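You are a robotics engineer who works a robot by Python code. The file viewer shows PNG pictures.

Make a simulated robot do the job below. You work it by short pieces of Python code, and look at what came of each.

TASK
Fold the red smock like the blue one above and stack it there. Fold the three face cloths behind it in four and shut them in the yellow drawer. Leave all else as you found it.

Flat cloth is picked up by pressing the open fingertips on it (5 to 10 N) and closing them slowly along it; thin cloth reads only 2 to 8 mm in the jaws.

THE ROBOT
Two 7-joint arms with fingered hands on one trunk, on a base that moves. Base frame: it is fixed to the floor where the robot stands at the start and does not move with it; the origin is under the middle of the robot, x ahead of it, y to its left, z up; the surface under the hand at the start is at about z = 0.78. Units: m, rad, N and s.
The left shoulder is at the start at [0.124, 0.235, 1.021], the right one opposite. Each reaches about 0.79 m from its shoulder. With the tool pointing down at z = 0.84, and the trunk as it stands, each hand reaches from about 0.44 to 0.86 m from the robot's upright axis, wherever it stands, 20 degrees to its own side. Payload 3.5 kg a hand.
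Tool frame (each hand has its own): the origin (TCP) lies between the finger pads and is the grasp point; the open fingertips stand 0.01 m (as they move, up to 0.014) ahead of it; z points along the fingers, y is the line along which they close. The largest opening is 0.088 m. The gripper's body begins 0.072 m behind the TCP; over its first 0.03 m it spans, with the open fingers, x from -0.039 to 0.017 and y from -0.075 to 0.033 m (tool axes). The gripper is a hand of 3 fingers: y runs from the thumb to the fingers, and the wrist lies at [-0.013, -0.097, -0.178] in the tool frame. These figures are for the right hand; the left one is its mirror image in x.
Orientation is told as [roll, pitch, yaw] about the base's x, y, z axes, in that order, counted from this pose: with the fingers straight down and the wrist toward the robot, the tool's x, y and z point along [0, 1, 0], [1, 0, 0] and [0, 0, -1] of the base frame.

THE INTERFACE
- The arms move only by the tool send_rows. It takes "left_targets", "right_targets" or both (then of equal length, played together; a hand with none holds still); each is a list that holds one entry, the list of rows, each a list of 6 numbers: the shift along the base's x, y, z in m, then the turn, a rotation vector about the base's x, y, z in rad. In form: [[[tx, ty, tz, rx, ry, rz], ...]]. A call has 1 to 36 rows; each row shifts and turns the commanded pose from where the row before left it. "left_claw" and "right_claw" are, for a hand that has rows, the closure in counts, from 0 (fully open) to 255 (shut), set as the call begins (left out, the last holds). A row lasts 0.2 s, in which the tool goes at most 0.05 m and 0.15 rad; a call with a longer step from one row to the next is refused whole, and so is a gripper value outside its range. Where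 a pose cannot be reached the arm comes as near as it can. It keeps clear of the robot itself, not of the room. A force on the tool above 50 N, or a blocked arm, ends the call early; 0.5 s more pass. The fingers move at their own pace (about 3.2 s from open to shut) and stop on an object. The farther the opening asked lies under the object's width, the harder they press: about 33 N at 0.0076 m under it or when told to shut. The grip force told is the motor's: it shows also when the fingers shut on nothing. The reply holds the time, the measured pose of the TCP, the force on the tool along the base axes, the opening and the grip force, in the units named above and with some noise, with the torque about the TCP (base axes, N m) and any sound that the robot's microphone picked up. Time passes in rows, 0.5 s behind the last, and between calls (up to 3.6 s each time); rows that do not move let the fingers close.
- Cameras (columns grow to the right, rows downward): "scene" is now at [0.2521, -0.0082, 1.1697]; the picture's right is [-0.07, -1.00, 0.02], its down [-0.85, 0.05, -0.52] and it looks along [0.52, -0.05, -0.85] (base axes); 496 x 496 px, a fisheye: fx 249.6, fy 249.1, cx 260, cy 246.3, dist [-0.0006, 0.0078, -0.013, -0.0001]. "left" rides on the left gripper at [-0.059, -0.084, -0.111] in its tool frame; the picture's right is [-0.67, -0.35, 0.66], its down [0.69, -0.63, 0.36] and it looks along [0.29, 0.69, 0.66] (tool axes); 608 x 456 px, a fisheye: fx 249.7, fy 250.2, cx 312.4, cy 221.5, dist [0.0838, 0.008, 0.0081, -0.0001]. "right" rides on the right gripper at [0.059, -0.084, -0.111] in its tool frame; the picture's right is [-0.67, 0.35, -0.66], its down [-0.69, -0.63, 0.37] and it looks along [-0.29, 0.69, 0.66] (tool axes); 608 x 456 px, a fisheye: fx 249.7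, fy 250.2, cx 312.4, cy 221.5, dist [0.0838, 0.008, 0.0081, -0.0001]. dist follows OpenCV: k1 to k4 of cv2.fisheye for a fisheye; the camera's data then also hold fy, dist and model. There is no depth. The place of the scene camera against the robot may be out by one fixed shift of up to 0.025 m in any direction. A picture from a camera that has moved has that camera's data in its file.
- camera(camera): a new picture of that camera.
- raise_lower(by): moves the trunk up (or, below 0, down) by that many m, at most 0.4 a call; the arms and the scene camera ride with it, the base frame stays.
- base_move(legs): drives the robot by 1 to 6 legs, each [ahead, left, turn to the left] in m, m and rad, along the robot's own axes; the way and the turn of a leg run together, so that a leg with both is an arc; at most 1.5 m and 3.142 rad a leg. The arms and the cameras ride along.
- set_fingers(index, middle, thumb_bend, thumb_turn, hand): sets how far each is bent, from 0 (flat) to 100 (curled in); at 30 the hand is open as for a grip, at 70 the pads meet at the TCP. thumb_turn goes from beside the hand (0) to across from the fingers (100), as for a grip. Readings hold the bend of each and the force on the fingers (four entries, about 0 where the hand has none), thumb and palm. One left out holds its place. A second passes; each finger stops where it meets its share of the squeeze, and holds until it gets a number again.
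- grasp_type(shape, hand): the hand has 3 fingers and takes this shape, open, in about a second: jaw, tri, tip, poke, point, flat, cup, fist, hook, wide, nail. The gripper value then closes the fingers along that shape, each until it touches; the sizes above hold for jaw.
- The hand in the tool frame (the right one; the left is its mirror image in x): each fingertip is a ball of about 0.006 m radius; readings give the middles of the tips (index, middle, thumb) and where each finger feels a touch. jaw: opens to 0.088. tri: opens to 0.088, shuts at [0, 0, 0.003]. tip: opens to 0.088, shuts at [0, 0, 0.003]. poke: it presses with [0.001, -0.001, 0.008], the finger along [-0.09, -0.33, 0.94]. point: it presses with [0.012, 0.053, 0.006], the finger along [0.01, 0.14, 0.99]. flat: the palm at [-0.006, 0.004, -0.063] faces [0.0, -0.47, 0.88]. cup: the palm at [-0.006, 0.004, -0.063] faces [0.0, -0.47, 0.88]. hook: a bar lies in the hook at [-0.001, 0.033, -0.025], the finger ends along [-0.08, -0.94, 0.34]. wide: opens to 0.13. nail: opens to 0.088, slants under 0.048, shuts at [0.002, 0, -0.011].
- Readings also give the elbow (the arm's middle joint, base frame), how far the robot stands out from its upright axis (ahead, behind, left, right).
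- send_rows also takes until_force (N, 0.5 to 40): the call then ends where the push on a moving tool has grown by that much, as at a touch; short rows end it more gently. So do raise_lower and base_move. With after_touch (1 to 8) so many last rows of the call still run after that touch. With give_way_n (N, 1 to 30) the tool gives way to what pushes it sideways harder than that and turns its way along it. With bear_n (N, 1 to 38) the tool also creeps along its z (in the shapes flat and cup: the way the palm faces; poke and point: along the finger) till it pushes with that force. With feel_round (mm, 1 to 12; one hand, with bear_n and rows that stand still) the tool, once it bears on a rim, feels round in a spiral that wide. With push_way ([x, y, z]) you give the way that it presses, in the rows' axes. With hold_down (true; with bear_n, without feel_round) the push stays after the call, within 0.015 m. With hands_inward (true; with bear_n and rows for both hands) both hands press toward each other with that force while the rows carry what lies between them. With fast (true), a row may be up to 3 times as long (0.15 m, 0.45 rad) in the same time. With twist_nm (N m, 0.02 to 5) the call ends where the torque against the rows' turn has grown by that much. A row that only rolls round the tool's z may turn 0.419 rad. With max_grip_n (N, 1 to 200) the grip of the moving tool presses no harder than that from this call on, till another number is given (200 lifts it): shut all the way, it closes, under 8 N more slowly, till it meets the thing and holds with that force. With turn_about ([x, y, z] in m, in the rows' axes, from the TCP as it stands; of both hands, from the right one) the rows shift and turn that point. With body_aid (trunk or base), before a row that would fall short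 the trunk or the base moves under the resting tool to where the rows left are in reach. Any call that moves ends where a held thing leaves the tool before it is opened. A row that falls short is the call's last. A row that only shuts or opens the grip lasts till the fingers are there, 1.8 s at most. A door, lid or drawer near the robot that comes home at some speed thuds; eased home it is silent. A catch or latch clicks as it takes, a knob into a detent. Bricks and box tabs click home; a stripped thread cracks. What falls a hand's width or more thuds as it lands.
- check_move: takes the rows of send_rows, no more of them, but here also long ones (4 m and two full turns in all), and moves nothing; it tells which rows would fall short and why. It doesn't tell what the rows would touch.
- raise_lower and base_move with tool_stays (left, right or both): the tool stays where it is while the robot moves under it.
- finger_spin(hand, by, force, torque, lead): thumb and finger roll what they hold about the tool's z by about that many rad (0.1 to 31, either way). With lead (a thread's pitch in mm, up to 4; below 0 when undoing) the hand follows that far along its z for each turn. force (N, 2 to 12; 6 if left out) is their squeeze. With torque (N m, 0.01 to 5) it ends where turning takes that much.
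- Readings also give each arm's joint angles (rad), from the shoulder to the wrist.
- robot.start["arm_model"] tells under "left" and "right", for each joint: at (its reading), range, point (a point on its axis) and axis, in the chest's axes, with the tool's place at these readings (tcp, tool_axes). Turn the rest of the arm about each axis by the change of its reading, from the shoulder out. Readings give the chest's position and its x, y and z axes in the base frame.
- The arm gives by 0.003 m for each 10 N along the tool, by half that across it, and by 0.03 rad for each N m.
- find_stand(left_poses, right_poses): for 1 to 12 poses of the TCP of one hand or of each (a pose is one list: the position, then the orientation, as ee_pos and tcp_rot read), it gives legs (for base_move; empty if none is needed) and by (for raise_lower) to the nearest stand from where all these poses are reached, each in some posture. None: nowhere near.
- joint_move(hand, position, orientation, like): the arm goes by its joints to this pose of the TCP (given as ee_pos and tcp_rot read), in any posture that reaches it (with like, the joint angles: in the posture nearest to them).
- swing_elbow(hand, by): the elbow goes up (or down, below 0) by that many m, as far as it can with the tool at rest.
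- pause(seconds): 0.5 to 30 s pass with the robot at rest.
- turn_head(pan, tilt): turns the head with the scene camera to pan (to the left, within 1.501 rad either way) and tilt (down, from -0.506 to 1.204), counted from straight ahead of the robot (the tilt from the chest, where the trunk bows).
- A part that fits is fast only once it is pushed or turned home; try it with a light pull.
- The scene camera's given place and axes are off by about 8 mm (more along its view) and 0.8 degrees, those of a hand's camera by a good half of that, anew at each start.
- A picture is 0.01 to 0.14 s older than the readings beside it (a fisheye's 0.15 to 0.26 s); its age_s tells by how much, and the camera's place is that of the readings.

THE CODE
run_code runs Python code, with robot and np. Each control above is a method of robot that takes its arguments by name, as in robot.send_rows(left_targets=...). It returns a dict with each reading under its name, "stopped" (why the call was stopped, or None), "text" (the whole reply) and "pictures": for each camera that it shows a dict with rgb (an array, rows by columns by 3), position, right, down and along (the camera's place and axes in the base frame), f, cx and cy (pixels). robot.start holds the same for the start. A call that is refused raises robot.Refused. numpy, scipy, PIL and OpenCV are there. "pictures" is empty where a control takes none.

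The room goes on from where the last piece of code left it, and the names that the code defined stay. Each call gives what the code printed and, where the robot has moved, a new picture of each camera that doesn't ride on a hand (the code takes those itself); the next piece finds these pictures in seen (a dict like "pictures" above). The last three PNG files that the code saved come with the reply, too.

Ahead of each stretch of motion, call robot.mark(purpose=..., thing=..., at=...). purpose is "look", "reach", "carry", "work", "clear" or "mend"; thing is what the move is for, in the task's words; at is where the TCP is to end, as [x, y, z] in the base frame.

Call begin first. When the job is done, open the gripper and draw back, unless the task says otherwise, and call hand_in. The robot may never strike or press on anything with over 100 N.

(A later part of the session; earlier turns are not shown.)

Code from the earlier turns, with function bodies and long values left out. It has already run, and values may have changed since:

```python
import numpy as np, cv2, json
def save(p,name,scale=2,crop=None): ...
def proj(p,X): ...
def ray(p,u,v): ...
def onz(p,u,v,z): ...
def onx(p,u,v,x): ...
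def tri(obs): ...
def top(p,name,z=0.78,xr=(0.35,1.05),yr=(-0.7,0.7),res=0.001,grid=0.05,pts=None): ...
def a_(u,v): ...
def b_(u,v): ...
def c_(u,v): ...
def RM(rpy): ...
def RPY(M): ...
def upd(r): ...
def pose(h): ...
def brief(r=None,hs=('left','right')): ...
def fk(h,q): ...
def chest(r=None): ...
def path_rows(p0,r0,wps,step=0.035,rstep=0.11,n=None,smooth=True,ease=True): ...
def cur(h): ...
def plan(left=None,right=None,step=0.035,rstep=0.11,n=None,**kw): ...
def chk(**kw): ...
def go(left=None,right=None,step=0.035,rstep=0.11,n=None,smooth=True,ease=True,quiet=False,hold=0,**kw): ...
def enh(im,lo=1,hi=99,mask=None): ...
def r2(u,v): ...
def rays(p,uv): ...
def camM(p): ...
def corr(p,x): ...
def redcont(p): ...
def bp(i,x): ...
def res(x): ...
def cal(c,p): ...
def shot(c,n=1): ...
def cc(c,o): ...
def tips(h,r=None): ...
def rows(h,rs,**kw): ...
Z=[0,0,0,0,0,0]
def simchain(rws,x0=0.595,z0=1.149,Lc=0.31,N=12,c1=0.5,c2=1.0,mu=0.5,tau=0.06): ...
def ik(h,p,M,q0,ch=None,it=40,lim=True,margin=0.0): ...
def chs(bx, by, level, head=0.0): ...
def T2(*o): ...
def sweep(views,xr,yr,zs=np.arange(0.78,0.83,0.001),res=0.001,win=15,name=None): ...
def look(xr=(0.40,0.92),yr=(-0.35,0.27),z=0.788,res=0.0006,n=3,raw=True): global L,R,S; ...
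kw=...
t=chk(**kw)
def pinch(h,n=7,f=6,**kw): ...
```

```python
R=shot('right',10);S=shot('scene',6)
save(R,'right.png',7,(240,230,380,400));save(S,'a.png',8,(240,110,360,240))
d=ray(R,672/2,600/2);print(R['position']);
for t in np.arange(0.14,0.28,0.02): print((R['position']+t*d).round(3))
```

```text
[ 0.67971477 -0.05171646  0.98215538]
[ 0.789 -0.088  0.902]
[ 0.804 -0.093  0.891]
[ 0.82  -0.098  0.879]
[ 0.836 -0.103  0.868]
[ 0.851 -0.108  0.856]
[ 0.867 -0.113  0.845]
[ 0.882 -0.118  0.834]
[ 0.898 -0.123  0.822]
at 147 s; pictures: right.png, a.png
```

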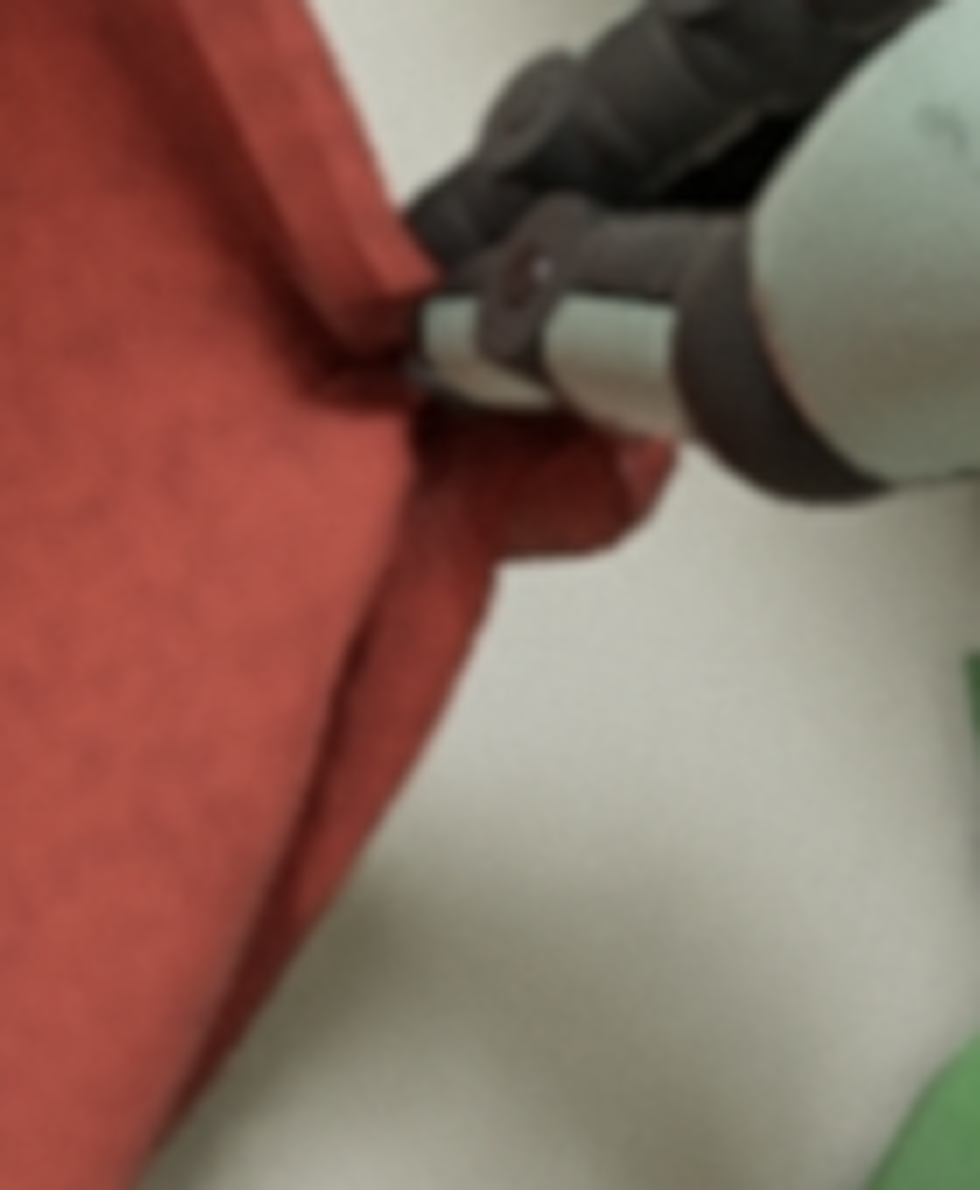

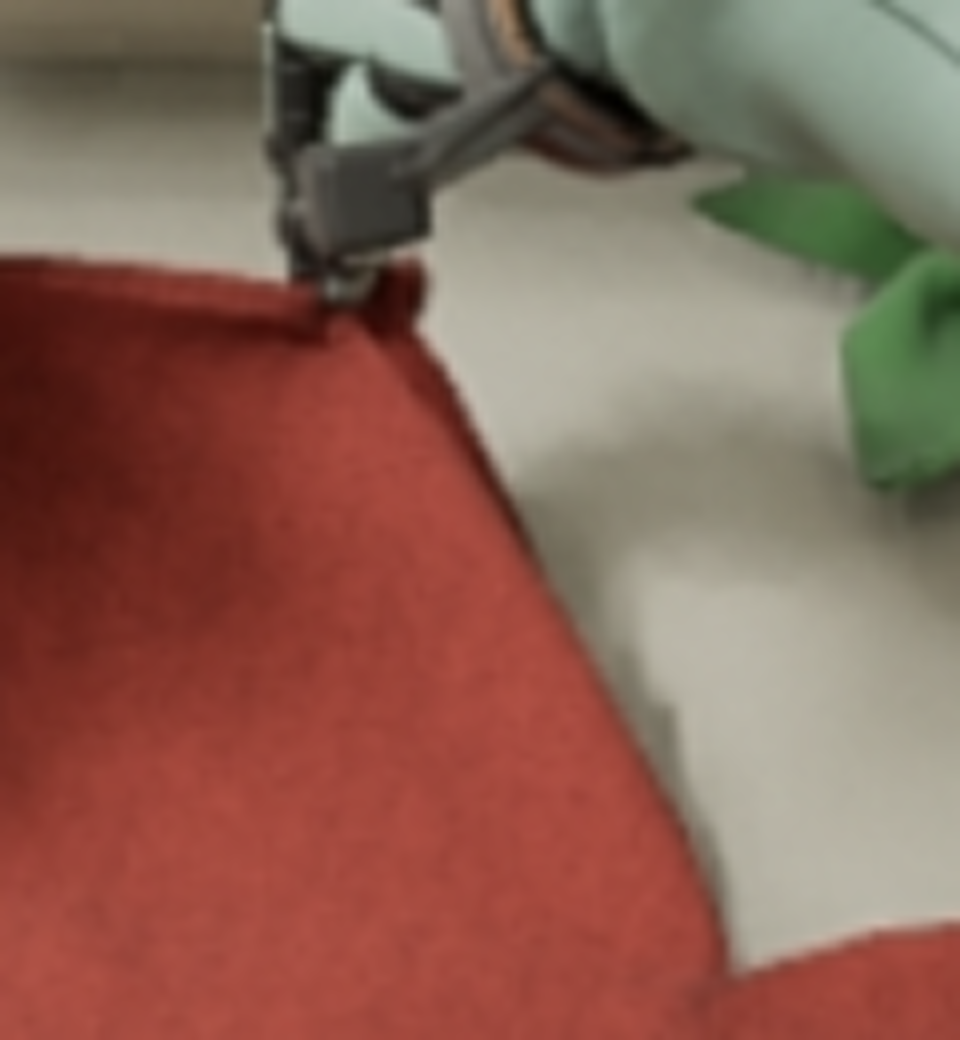

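```python
kw=dict(left=[([0.81,0.035,0.885],[0,-0.1,-0.45]),([0.825,0.075,0.845],[0,0,-0.45]),([0.838,0.115,0.803],None)],right=[([0.798,-0.10,0.885],[0,-0.1,0.4]),([0.812,-0.06,0.845],[0,0,0.4]),([0.825,-0.02,0.803],None)])
t=chk(**kw)
if 'every row is in reach' in t:
    go(**kw,step=0.018)
    look(yr=(-0.42,0.38),res=0.0006)
```

```text
every row is in reach
left fingertips at the last pose, as now bent (base frame): [[0.838, 0.108, 0.799], [0.843, 0.124, 0.8], [0.831, 0.119, 0.8]]
right fingertips at the last pose, as now bent (base frame): [[0.823, -0.015, 0.799], [0.828, -0.03, 0.798], [0.82, -0.023, 0.799]]
t 149.4 stopped None base [0.1285, -0.0112, -0.001] trunk [-0.127, 0.327]
  left [0.8382, 0.1159, 0.803] [0.002, -0.005, -0.45] F [-1.9, -1.3, -1.0] w 0.0 g 32.5 ff [0.0, 0.0, 0.0, 0.0, 0.0, 0.0] elb [0.517, 0.337, 0.968] q [1.412, 0.749, -0.913, 1.241, 1.403, -1.21, 0.646]
  right [0.8248, -0.0193, 0.8027] [0.002, -0.003, 0.401] F [0.8, 1.4, 1.2] w 0.0 g 32.5 ff [0.0, 0.1, 0.1, 0.0, 0.0, 0.0] elb [0.529, -0.267, 0.948] q [1.457, 0.424, -0.831, 1.134, 1.178, -1.367, 0.878]
  > left joints allow a turn about the tool's z of: [0.873, -1.745]
  > right joints allow a turn about the tool's z of: [1.222, -0.873]
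at 149 s; pictures: scene, a.png, left.png, right.png
```

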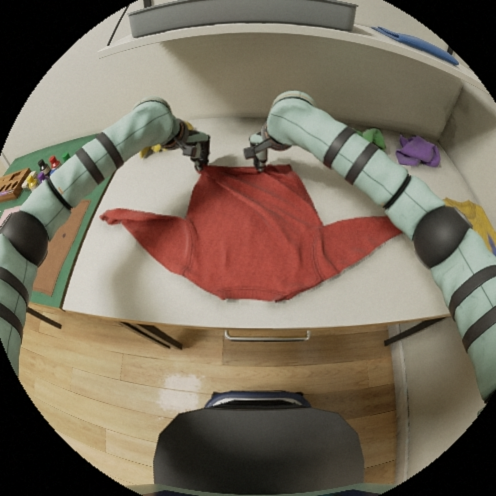

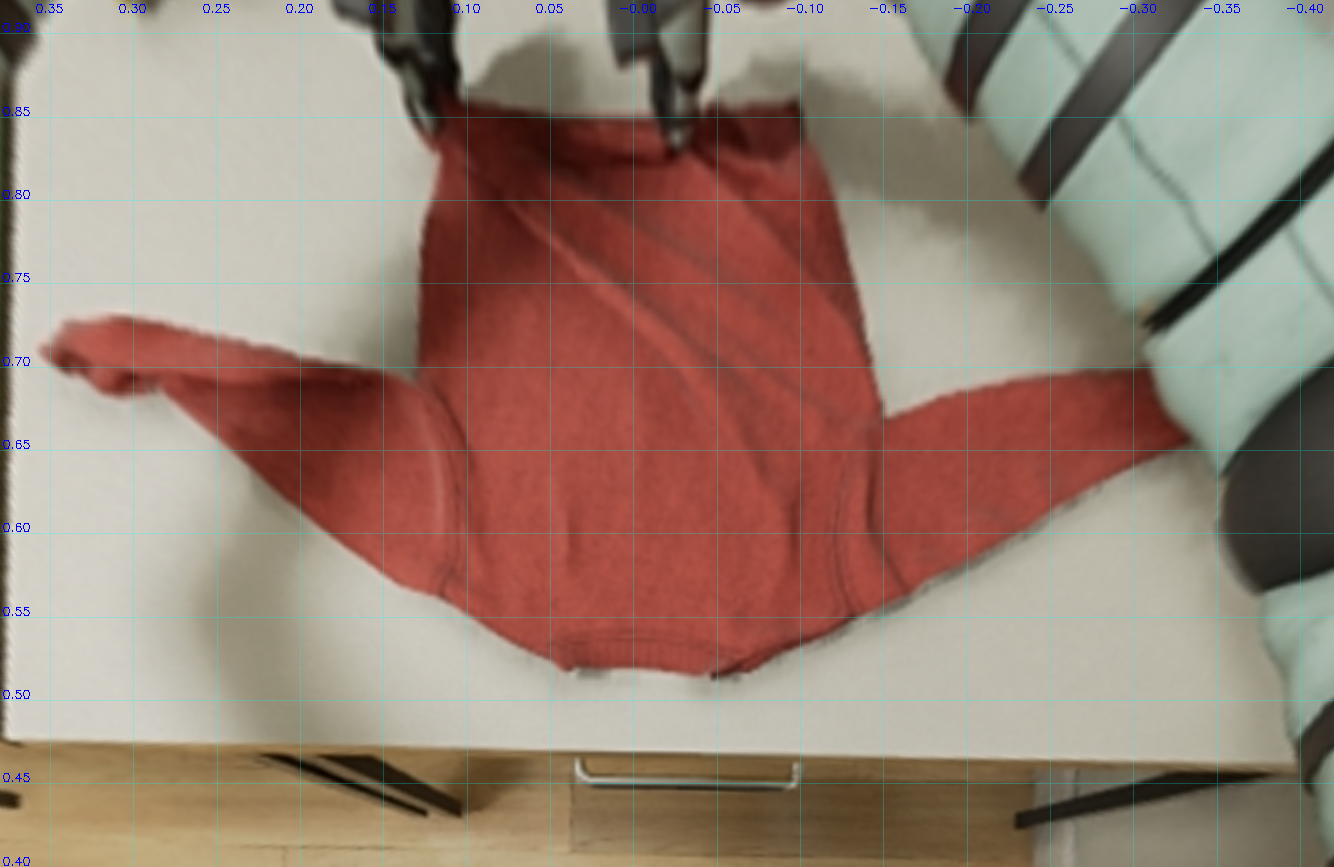

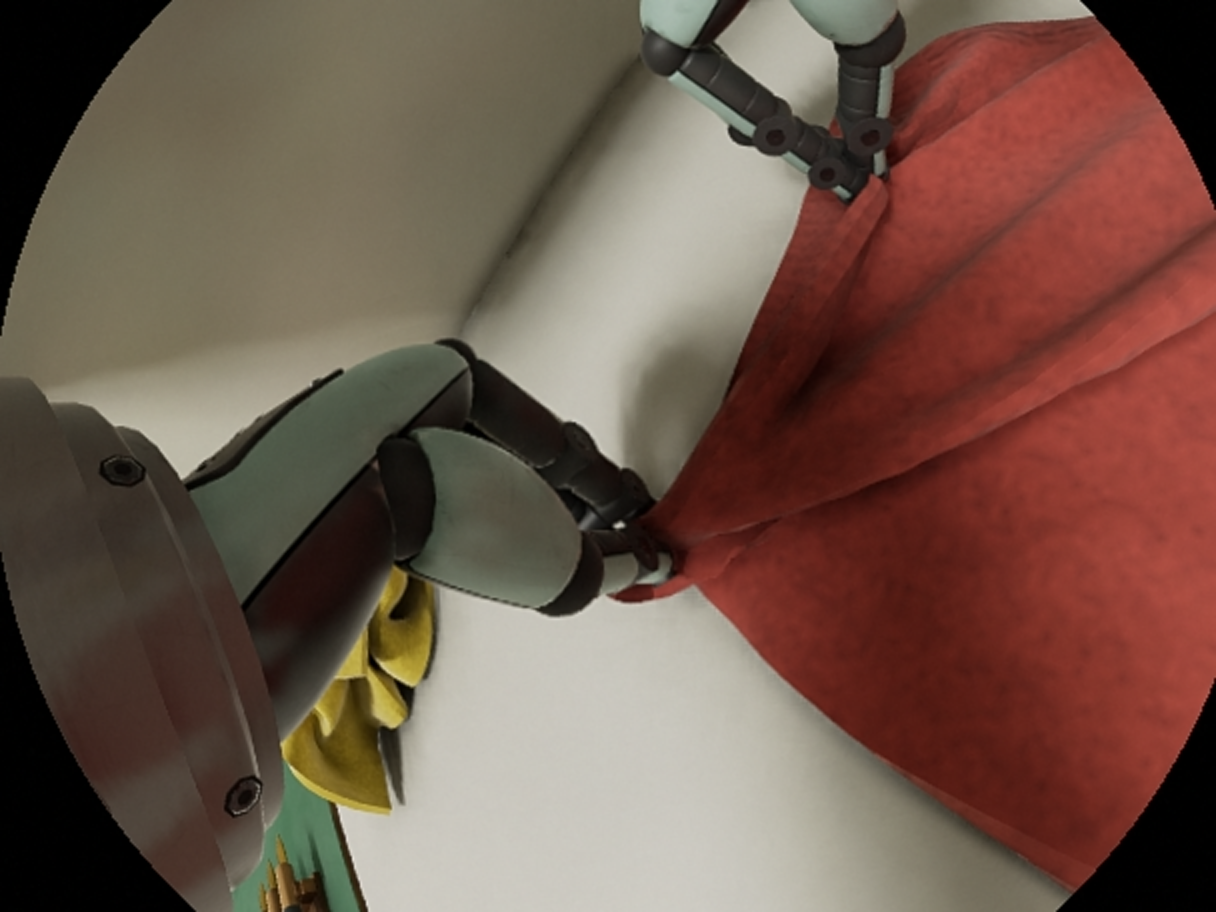

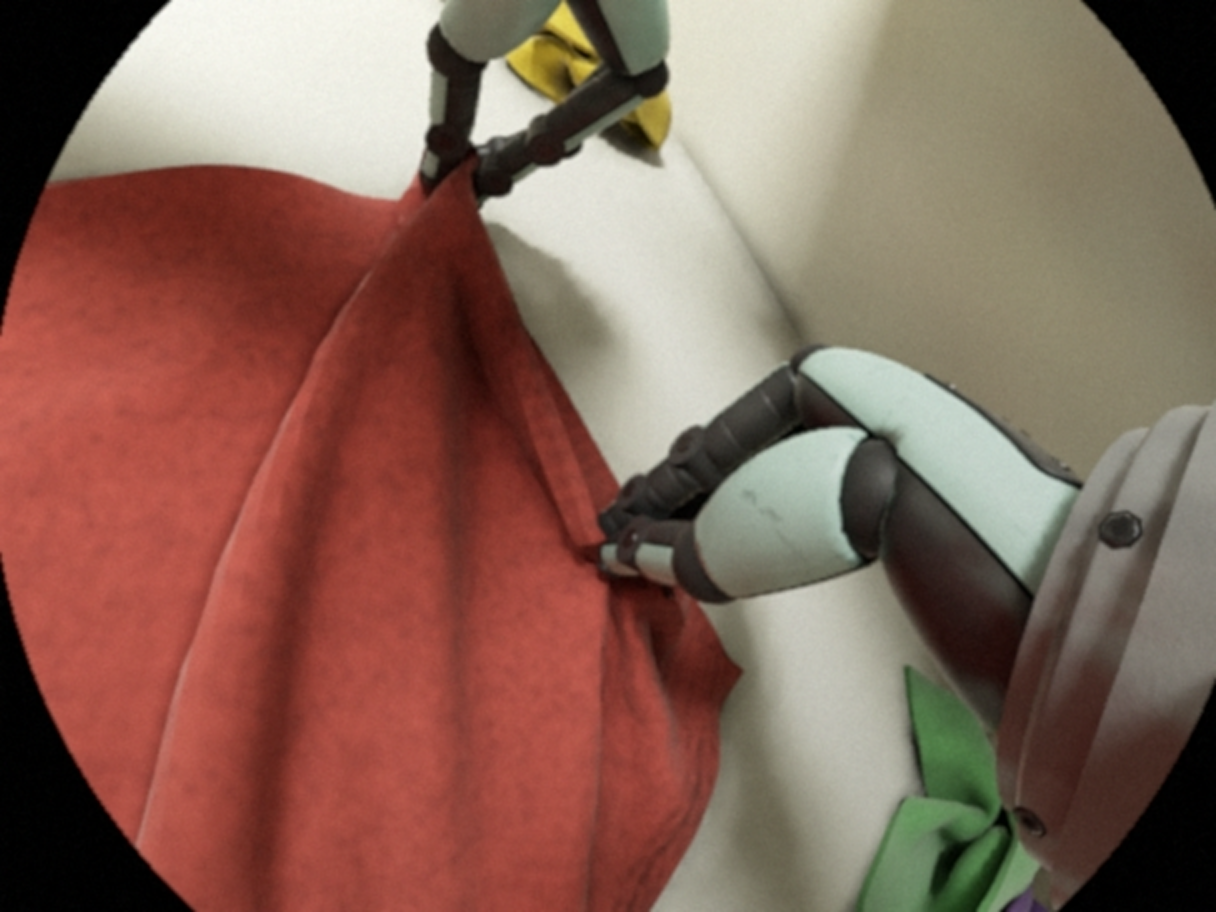

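```python
robot.mark(purpose="reach",thing="red smock's right hem corner",at=[0.84,-0.09,0.792])
r=rows('right',[Z]*2,right_claw=150)
go(right=[([0.824,-0.025,0.835],None),([0.825,-0.115,0.845],[0,0,0.2])],step=0.025)
look(xr=(0.65,0.92),yr=(-0.2,0.15),res=0.0003,n=6)
top(R,'left.png',z=0.787,xr=(0.65,0.92),yr=(-0.2,0.15),res=0.0003)
```

```text
t 150.8 stopped None base [0.1285, -0.0112, -0.001] trunk [-0.127, 0.327]
  right [0.825, -0.0196, 0.8026] [0.002, -0.004, 0.4] F [0.8, 0.6, 1.1] w 0.0378 g 0.1 ff [0.0, 0.0, 0.0, 0.1, 0.1, 0.1] elb [0.529, -0.267, 0.948] q [1.457, 0.424, -0.831, 1.134, 1.176, -1.367, 0.878]
  > left_mean force: [-1.9, -0.71, -0.94]
  > right_mean force: [0.8, 0.85, 1.14]
  > right joints allow a turn about the tool's z of: [1.222, -0.873]
t 152.5 stopped None base [0.1285, -0.0112, -0.001] trunk [-0.127, 0.327]
  right [0.8249, -0.1153, 0.8445] [-0.003, -0.002, 0.202] F [2.7, 2.1, -0.6] w 0.0378 g 0.0 ff [0.0, 0.0, 0.0, 0.0, 0.1, 0.0] elb [0.519, -0.334, 0.96] q [1.412, 0.644, -0.754, 1.344, 1.257, -1.564, 1.084]
  > right joints allow a turn about the tool's z of: [1.396, -1.222]
at 152 s; pictures: scene, a.png, right.png, left.png
```

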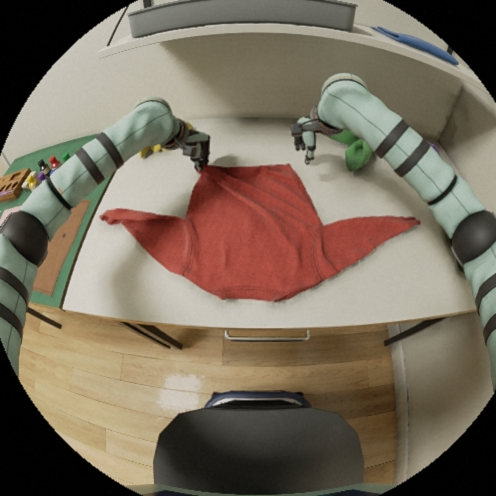

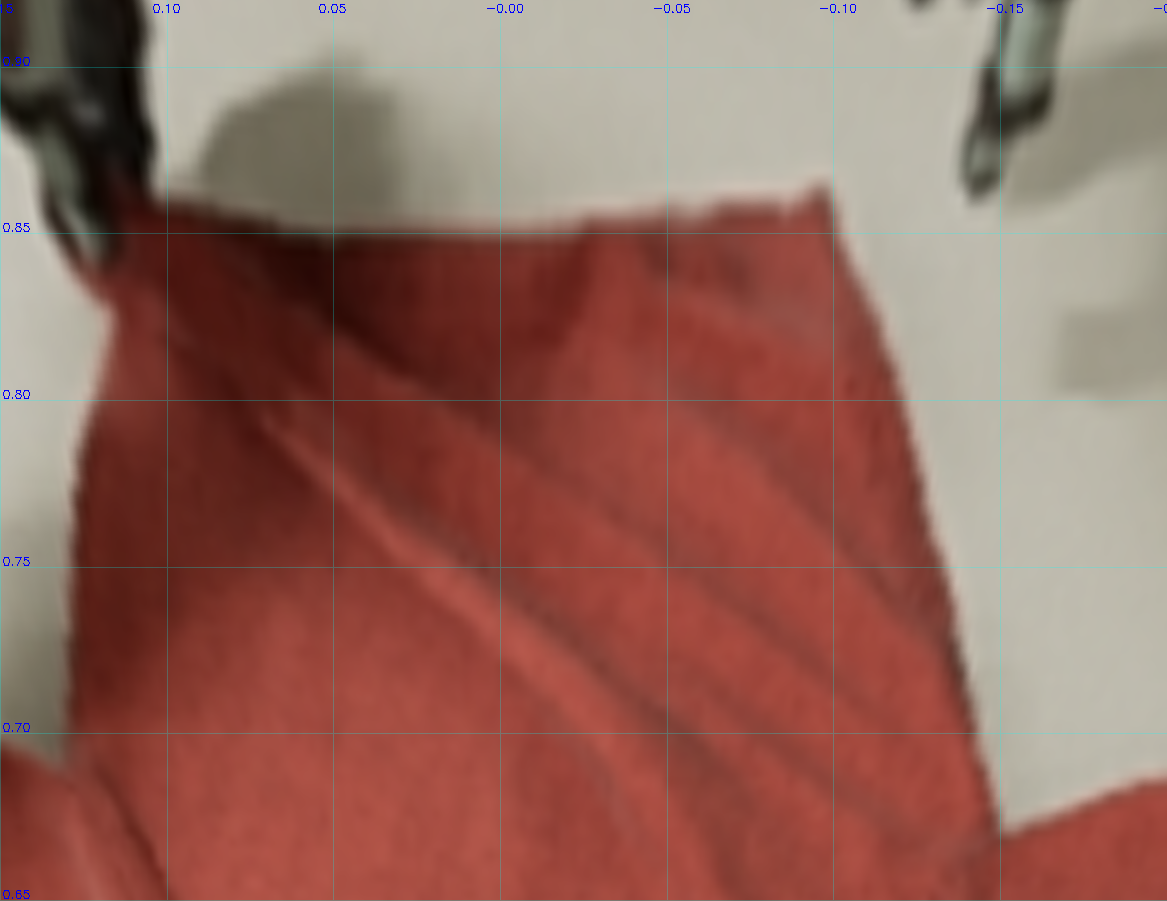

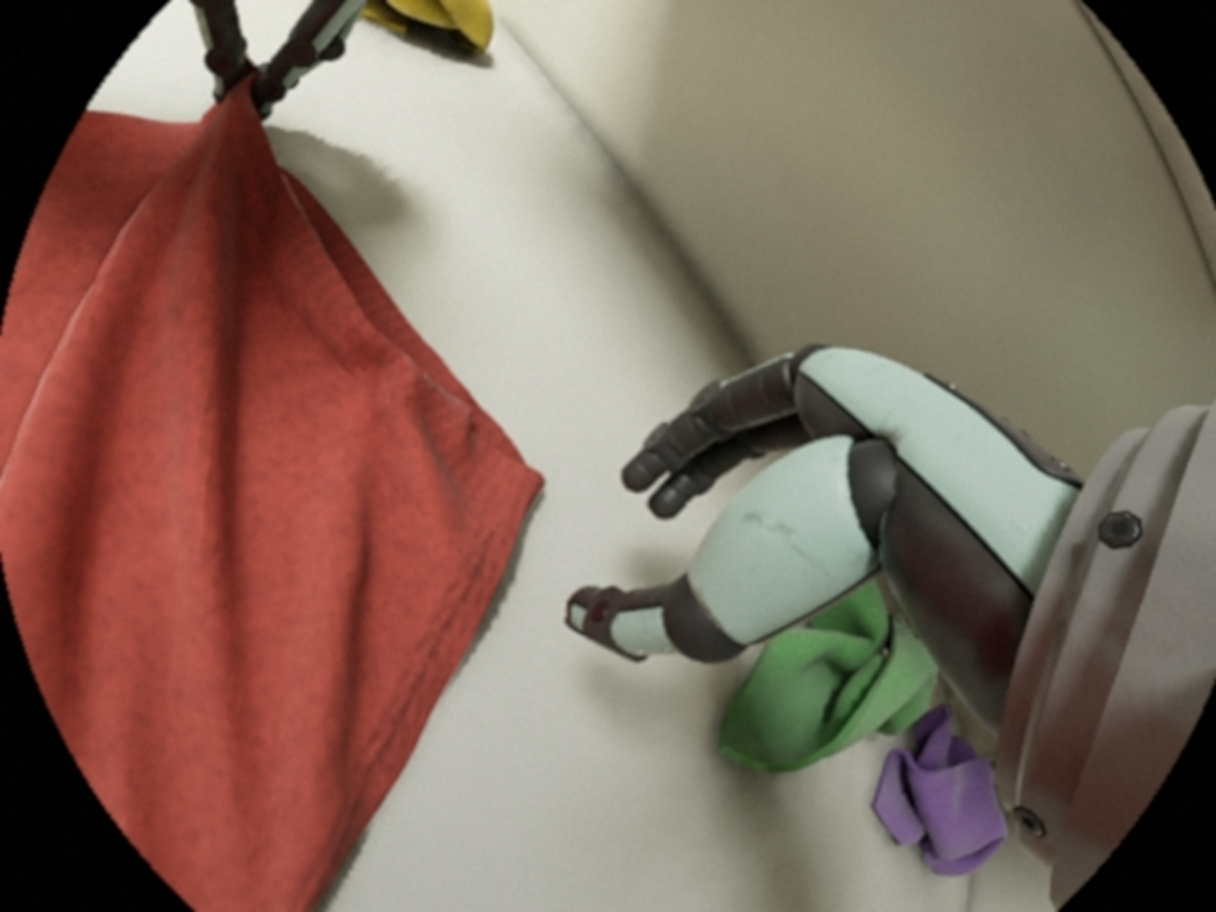

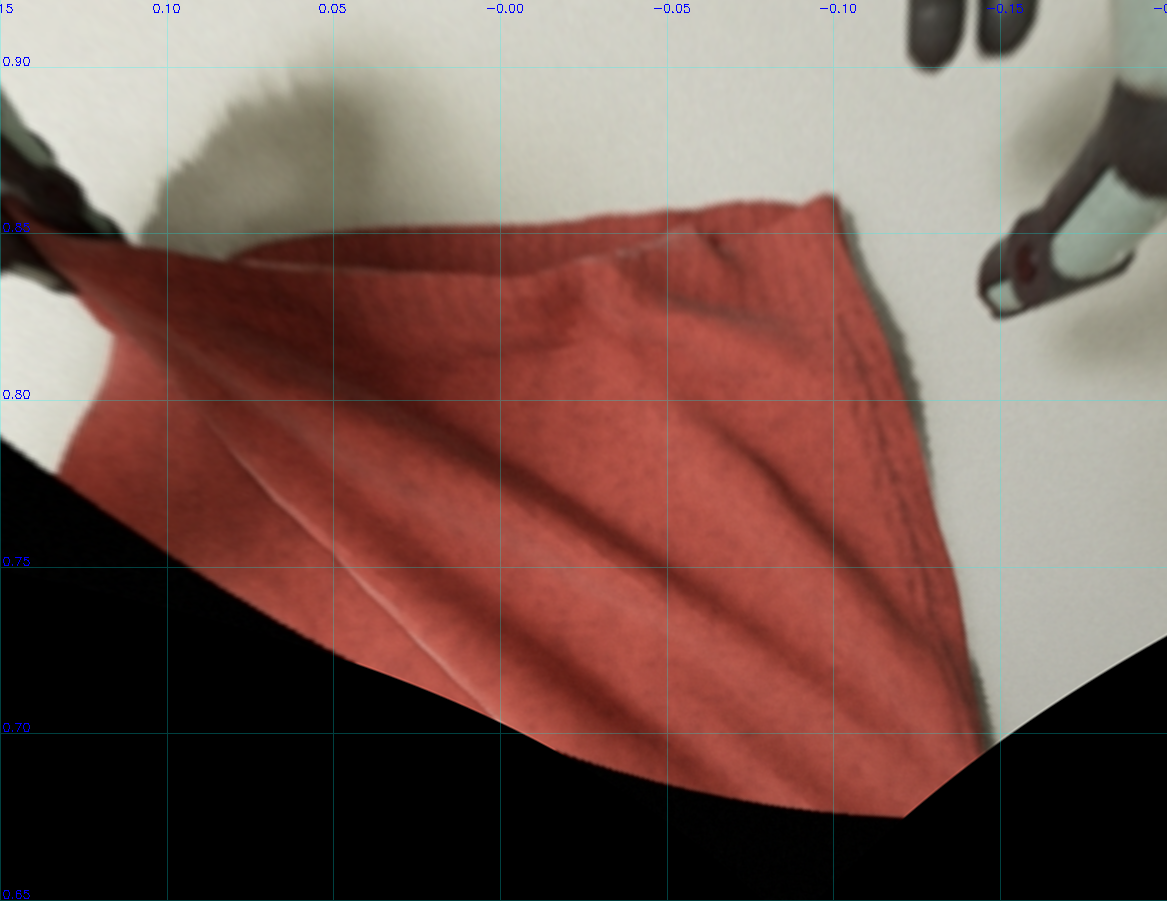

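```python
go(right=[([0.836,-0.092,0.815],[0,0,-0.15]),([0.838,-0.089,0.7935],None)],step=0.018,quiet=True)
pinch('right')
robot.mark(purpose="work",thing="red smock: stretch the hem square",at=[0.83,-0.135,0.80])
go(left=[([0.835,0.108,0.825],[0,0,-0.3]),([0.835,0.103,0.815],[0,0,-0.1])],right=[([0.832,-0.11,0.825],[0,0,-0.05]),([0.828,-0.135,0.815],[0,0,0])],step=0.015)
look(yr=(-0.42,0.38),res=0.0006)
```

```text
t 158.6 stopped None base [0.1285, -0.0112, -0.001] trunk [-0.127, 0.327]
  right [0.8382, -0.0886, 0.791] [0.0, 0.005, -0.152] F [1.5, 1.9, 5.4] w 0.0 g 32.8 ff [0.0, 0.0, 0.1, 0.1, 0.0, 0.0] elb [0.526, -0.281, 0.947] q [1.438, 0.468, -0.864, 1.143, 1.052, -1.606, 1.489]
  > left_mean force: [-0.74, -0.83, -1.43]
  > right_mean force: [1.93, 1.86, 5.16]
  > right joints allow a turn about the tool's z of: [0.873, -1.396]
t 160.3 stopped None base [0.1285, -0.0112, -0.001] trunk [-0.127, 0.327]
  left [0.8357, 0.1026, 0.815] [0.0, 0.005, -0.101] F [0.4, -0.8, -2.4] w 0.0 g 33.2 ff [0.0, 0.1, 0.1, 0.1, 0.1, 0.0] elb [0.525, 0.319, 0.979] q [1.47, 0.705, -0.976, 1.293, 1.257, -1.414, 1.211]
  right [0.8277, -0.1352, 0.8121] [0.0, -0.003, 0.002] F [1.1, 1.8, 1.0] w 0.0 g 33.0 ff [0.1, 0.0, 0.1, 0.1, 0.1, 0.0] elb [0.514, -0.337, 0.948] q [1.367, 0.642, -0.799, 1.34, 1.145, -1.576, 1.3]
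  > left joints allow a turn about the tool's z of: [1.222, -1.222]
  > right joints allow a turn about the tool's z of: [1.222, -1.396]
at 160 s; pictures: scene, a.png, left.png, right.png
```

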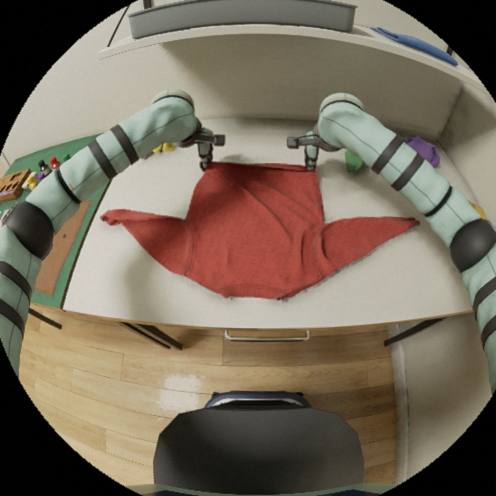

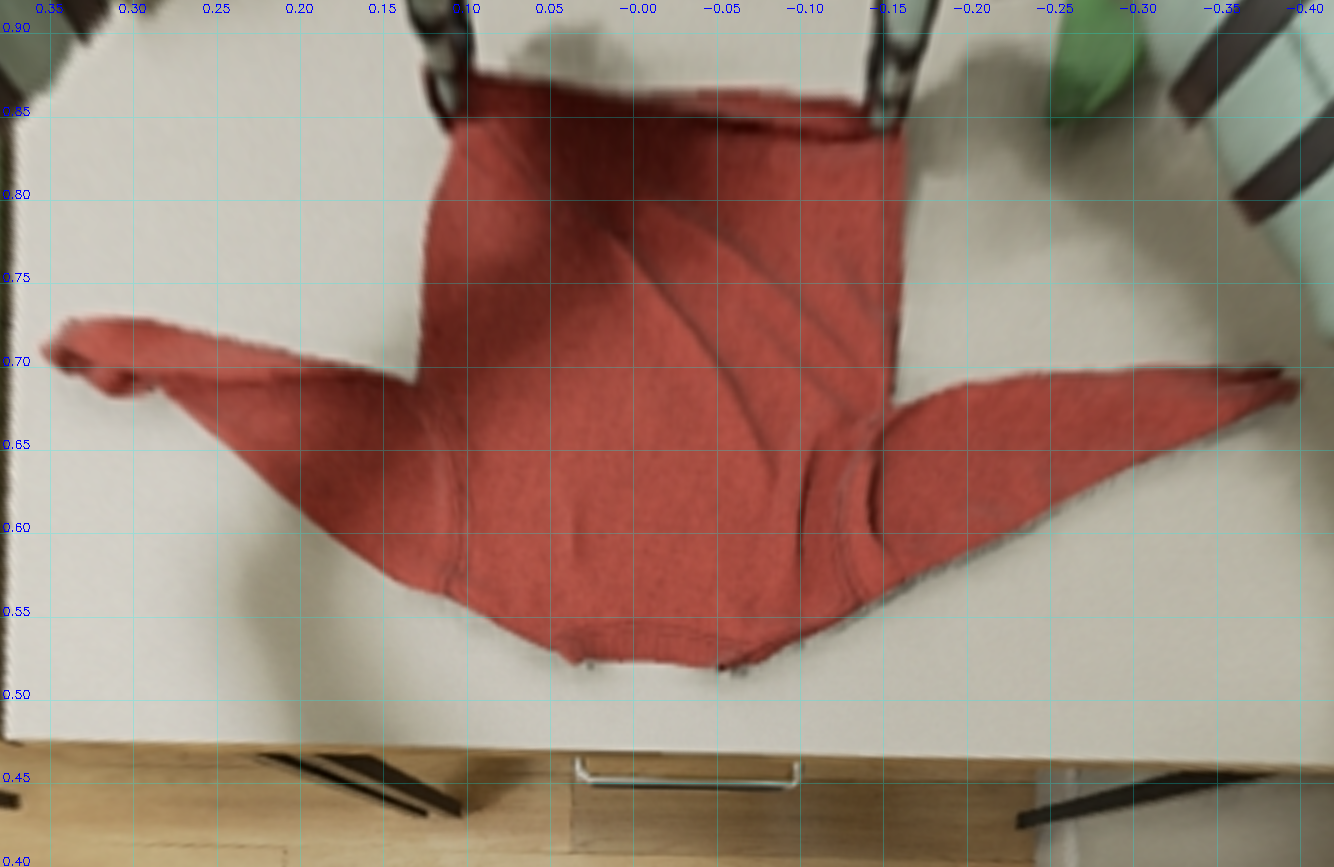

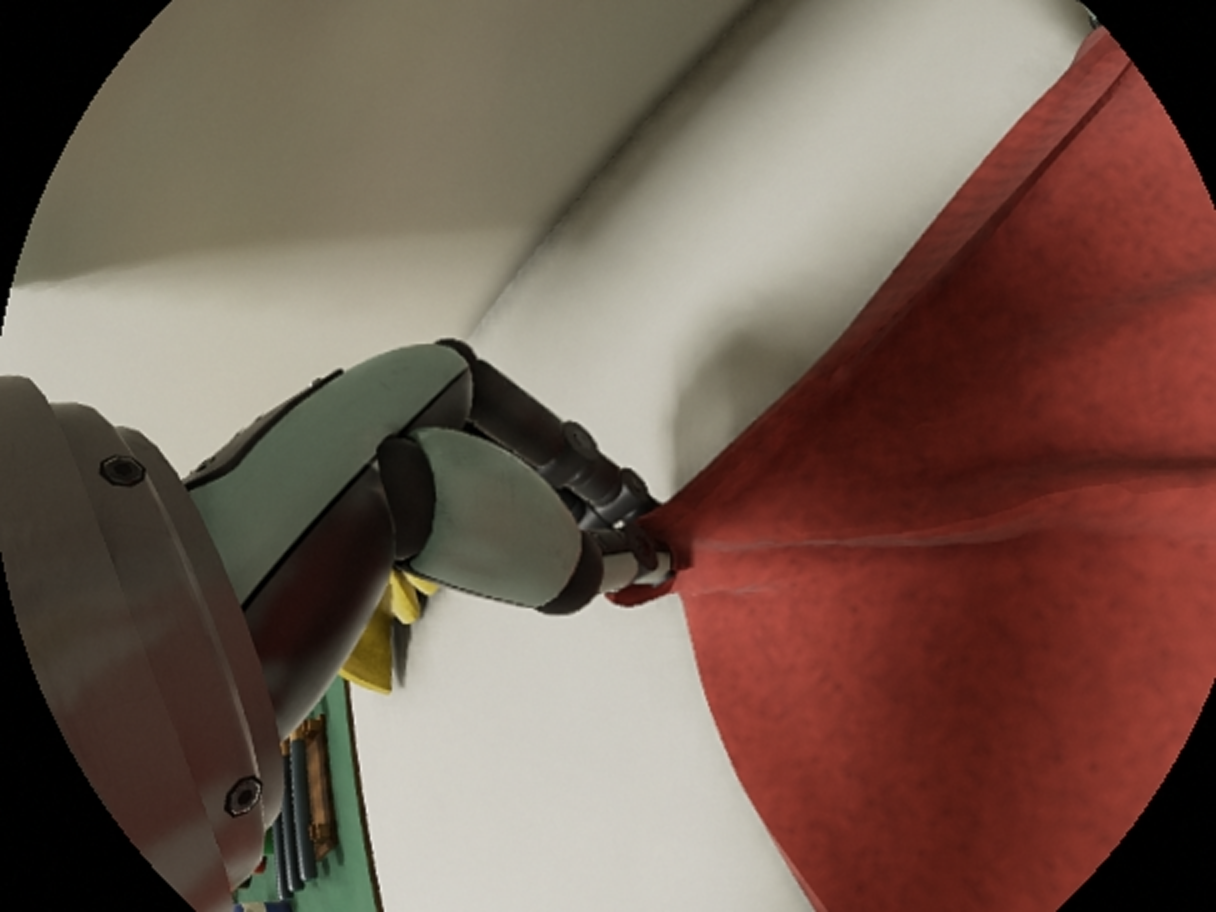

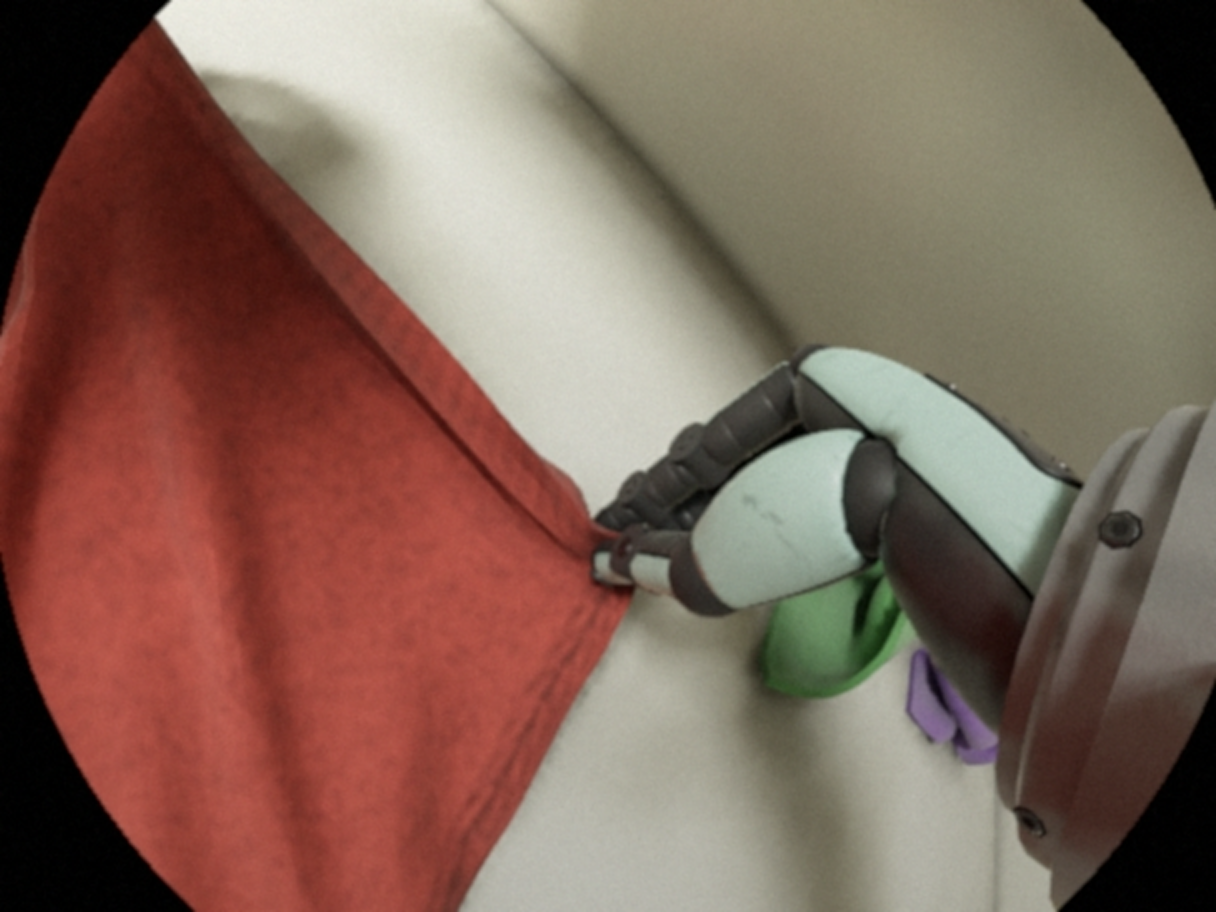

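```python
robot.mark(purpose="work",thing="red smock: fold both sides in at the hem",at=[0.832,-0.071,0.80])
kw=dict(left=[([0.836,0.085,0.832],[0,0,-0.3]),([0.838,0.052,0.825],[0,0,-0.5]),([0.840,0.040,0.802],None)],right=[([0.829,-0.117,0.832],[0,0,0.25]),([0.831,-0.084,0.825],[0,0,0.5]),([0.833,-0.072,0.802],None)])
t=chk(**kw)
if 'every row is in reach' in t:
    go(**kw,step=0.012,rstep=0.08)
    look(yr=(-0.42,0.38),res=0.0006)
```

```text
every row is in reach
left fingertips at the last pose, as now bent (base frame): [[0.84, 0.033, 0.798], [0.845, 0.049, 0.799], [0.833, 0.044, 0.799]]
right fingertips at the last pose, as now bent (base frame): [[0.832, -0.067, 0.798], [0.835, -0.081, 0.798], [0.826, -0.076, 0.798]]
t 162.8 stopped None base [0.1285, -0.0112, -0.001] trunk [-0.127, 0.327]
  left [0.8398, 0.04, 0.8019] [0.002, -0.004, -0.501] F [-0.3, 0.7, 0.1] w 0.0 g 33.2 ff [0.0, 0.1, 0.1, 0.1, 0.1, 0.0] elb [0.534, 0.281, 0.9729] q [1.499, 0.578, -0.97, 1.119, 1.37, -1.197, 0.668]
  right [0.8332, -0.0732, 0.8014] [-0.002, 0.0, 0.496] F [0.3, -1.2, 1.1] w 0.0 g 32.9 ff [0.1, 0.0, 0.1, 0.1, 0.0, 0.0] elb [0.523, -0.303, 0.946] q [1.403, 0.532, -0.777, 1.155, 1.285, -1.325, 0.642]
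  > left joints allow a turn about the tool's z of: [0.698, -1.396]
  > right joints allow a turn about the tool's z of: [1.396, -0.698]
at 163 s; pictures: scene, a.png, left.png, right.png
```

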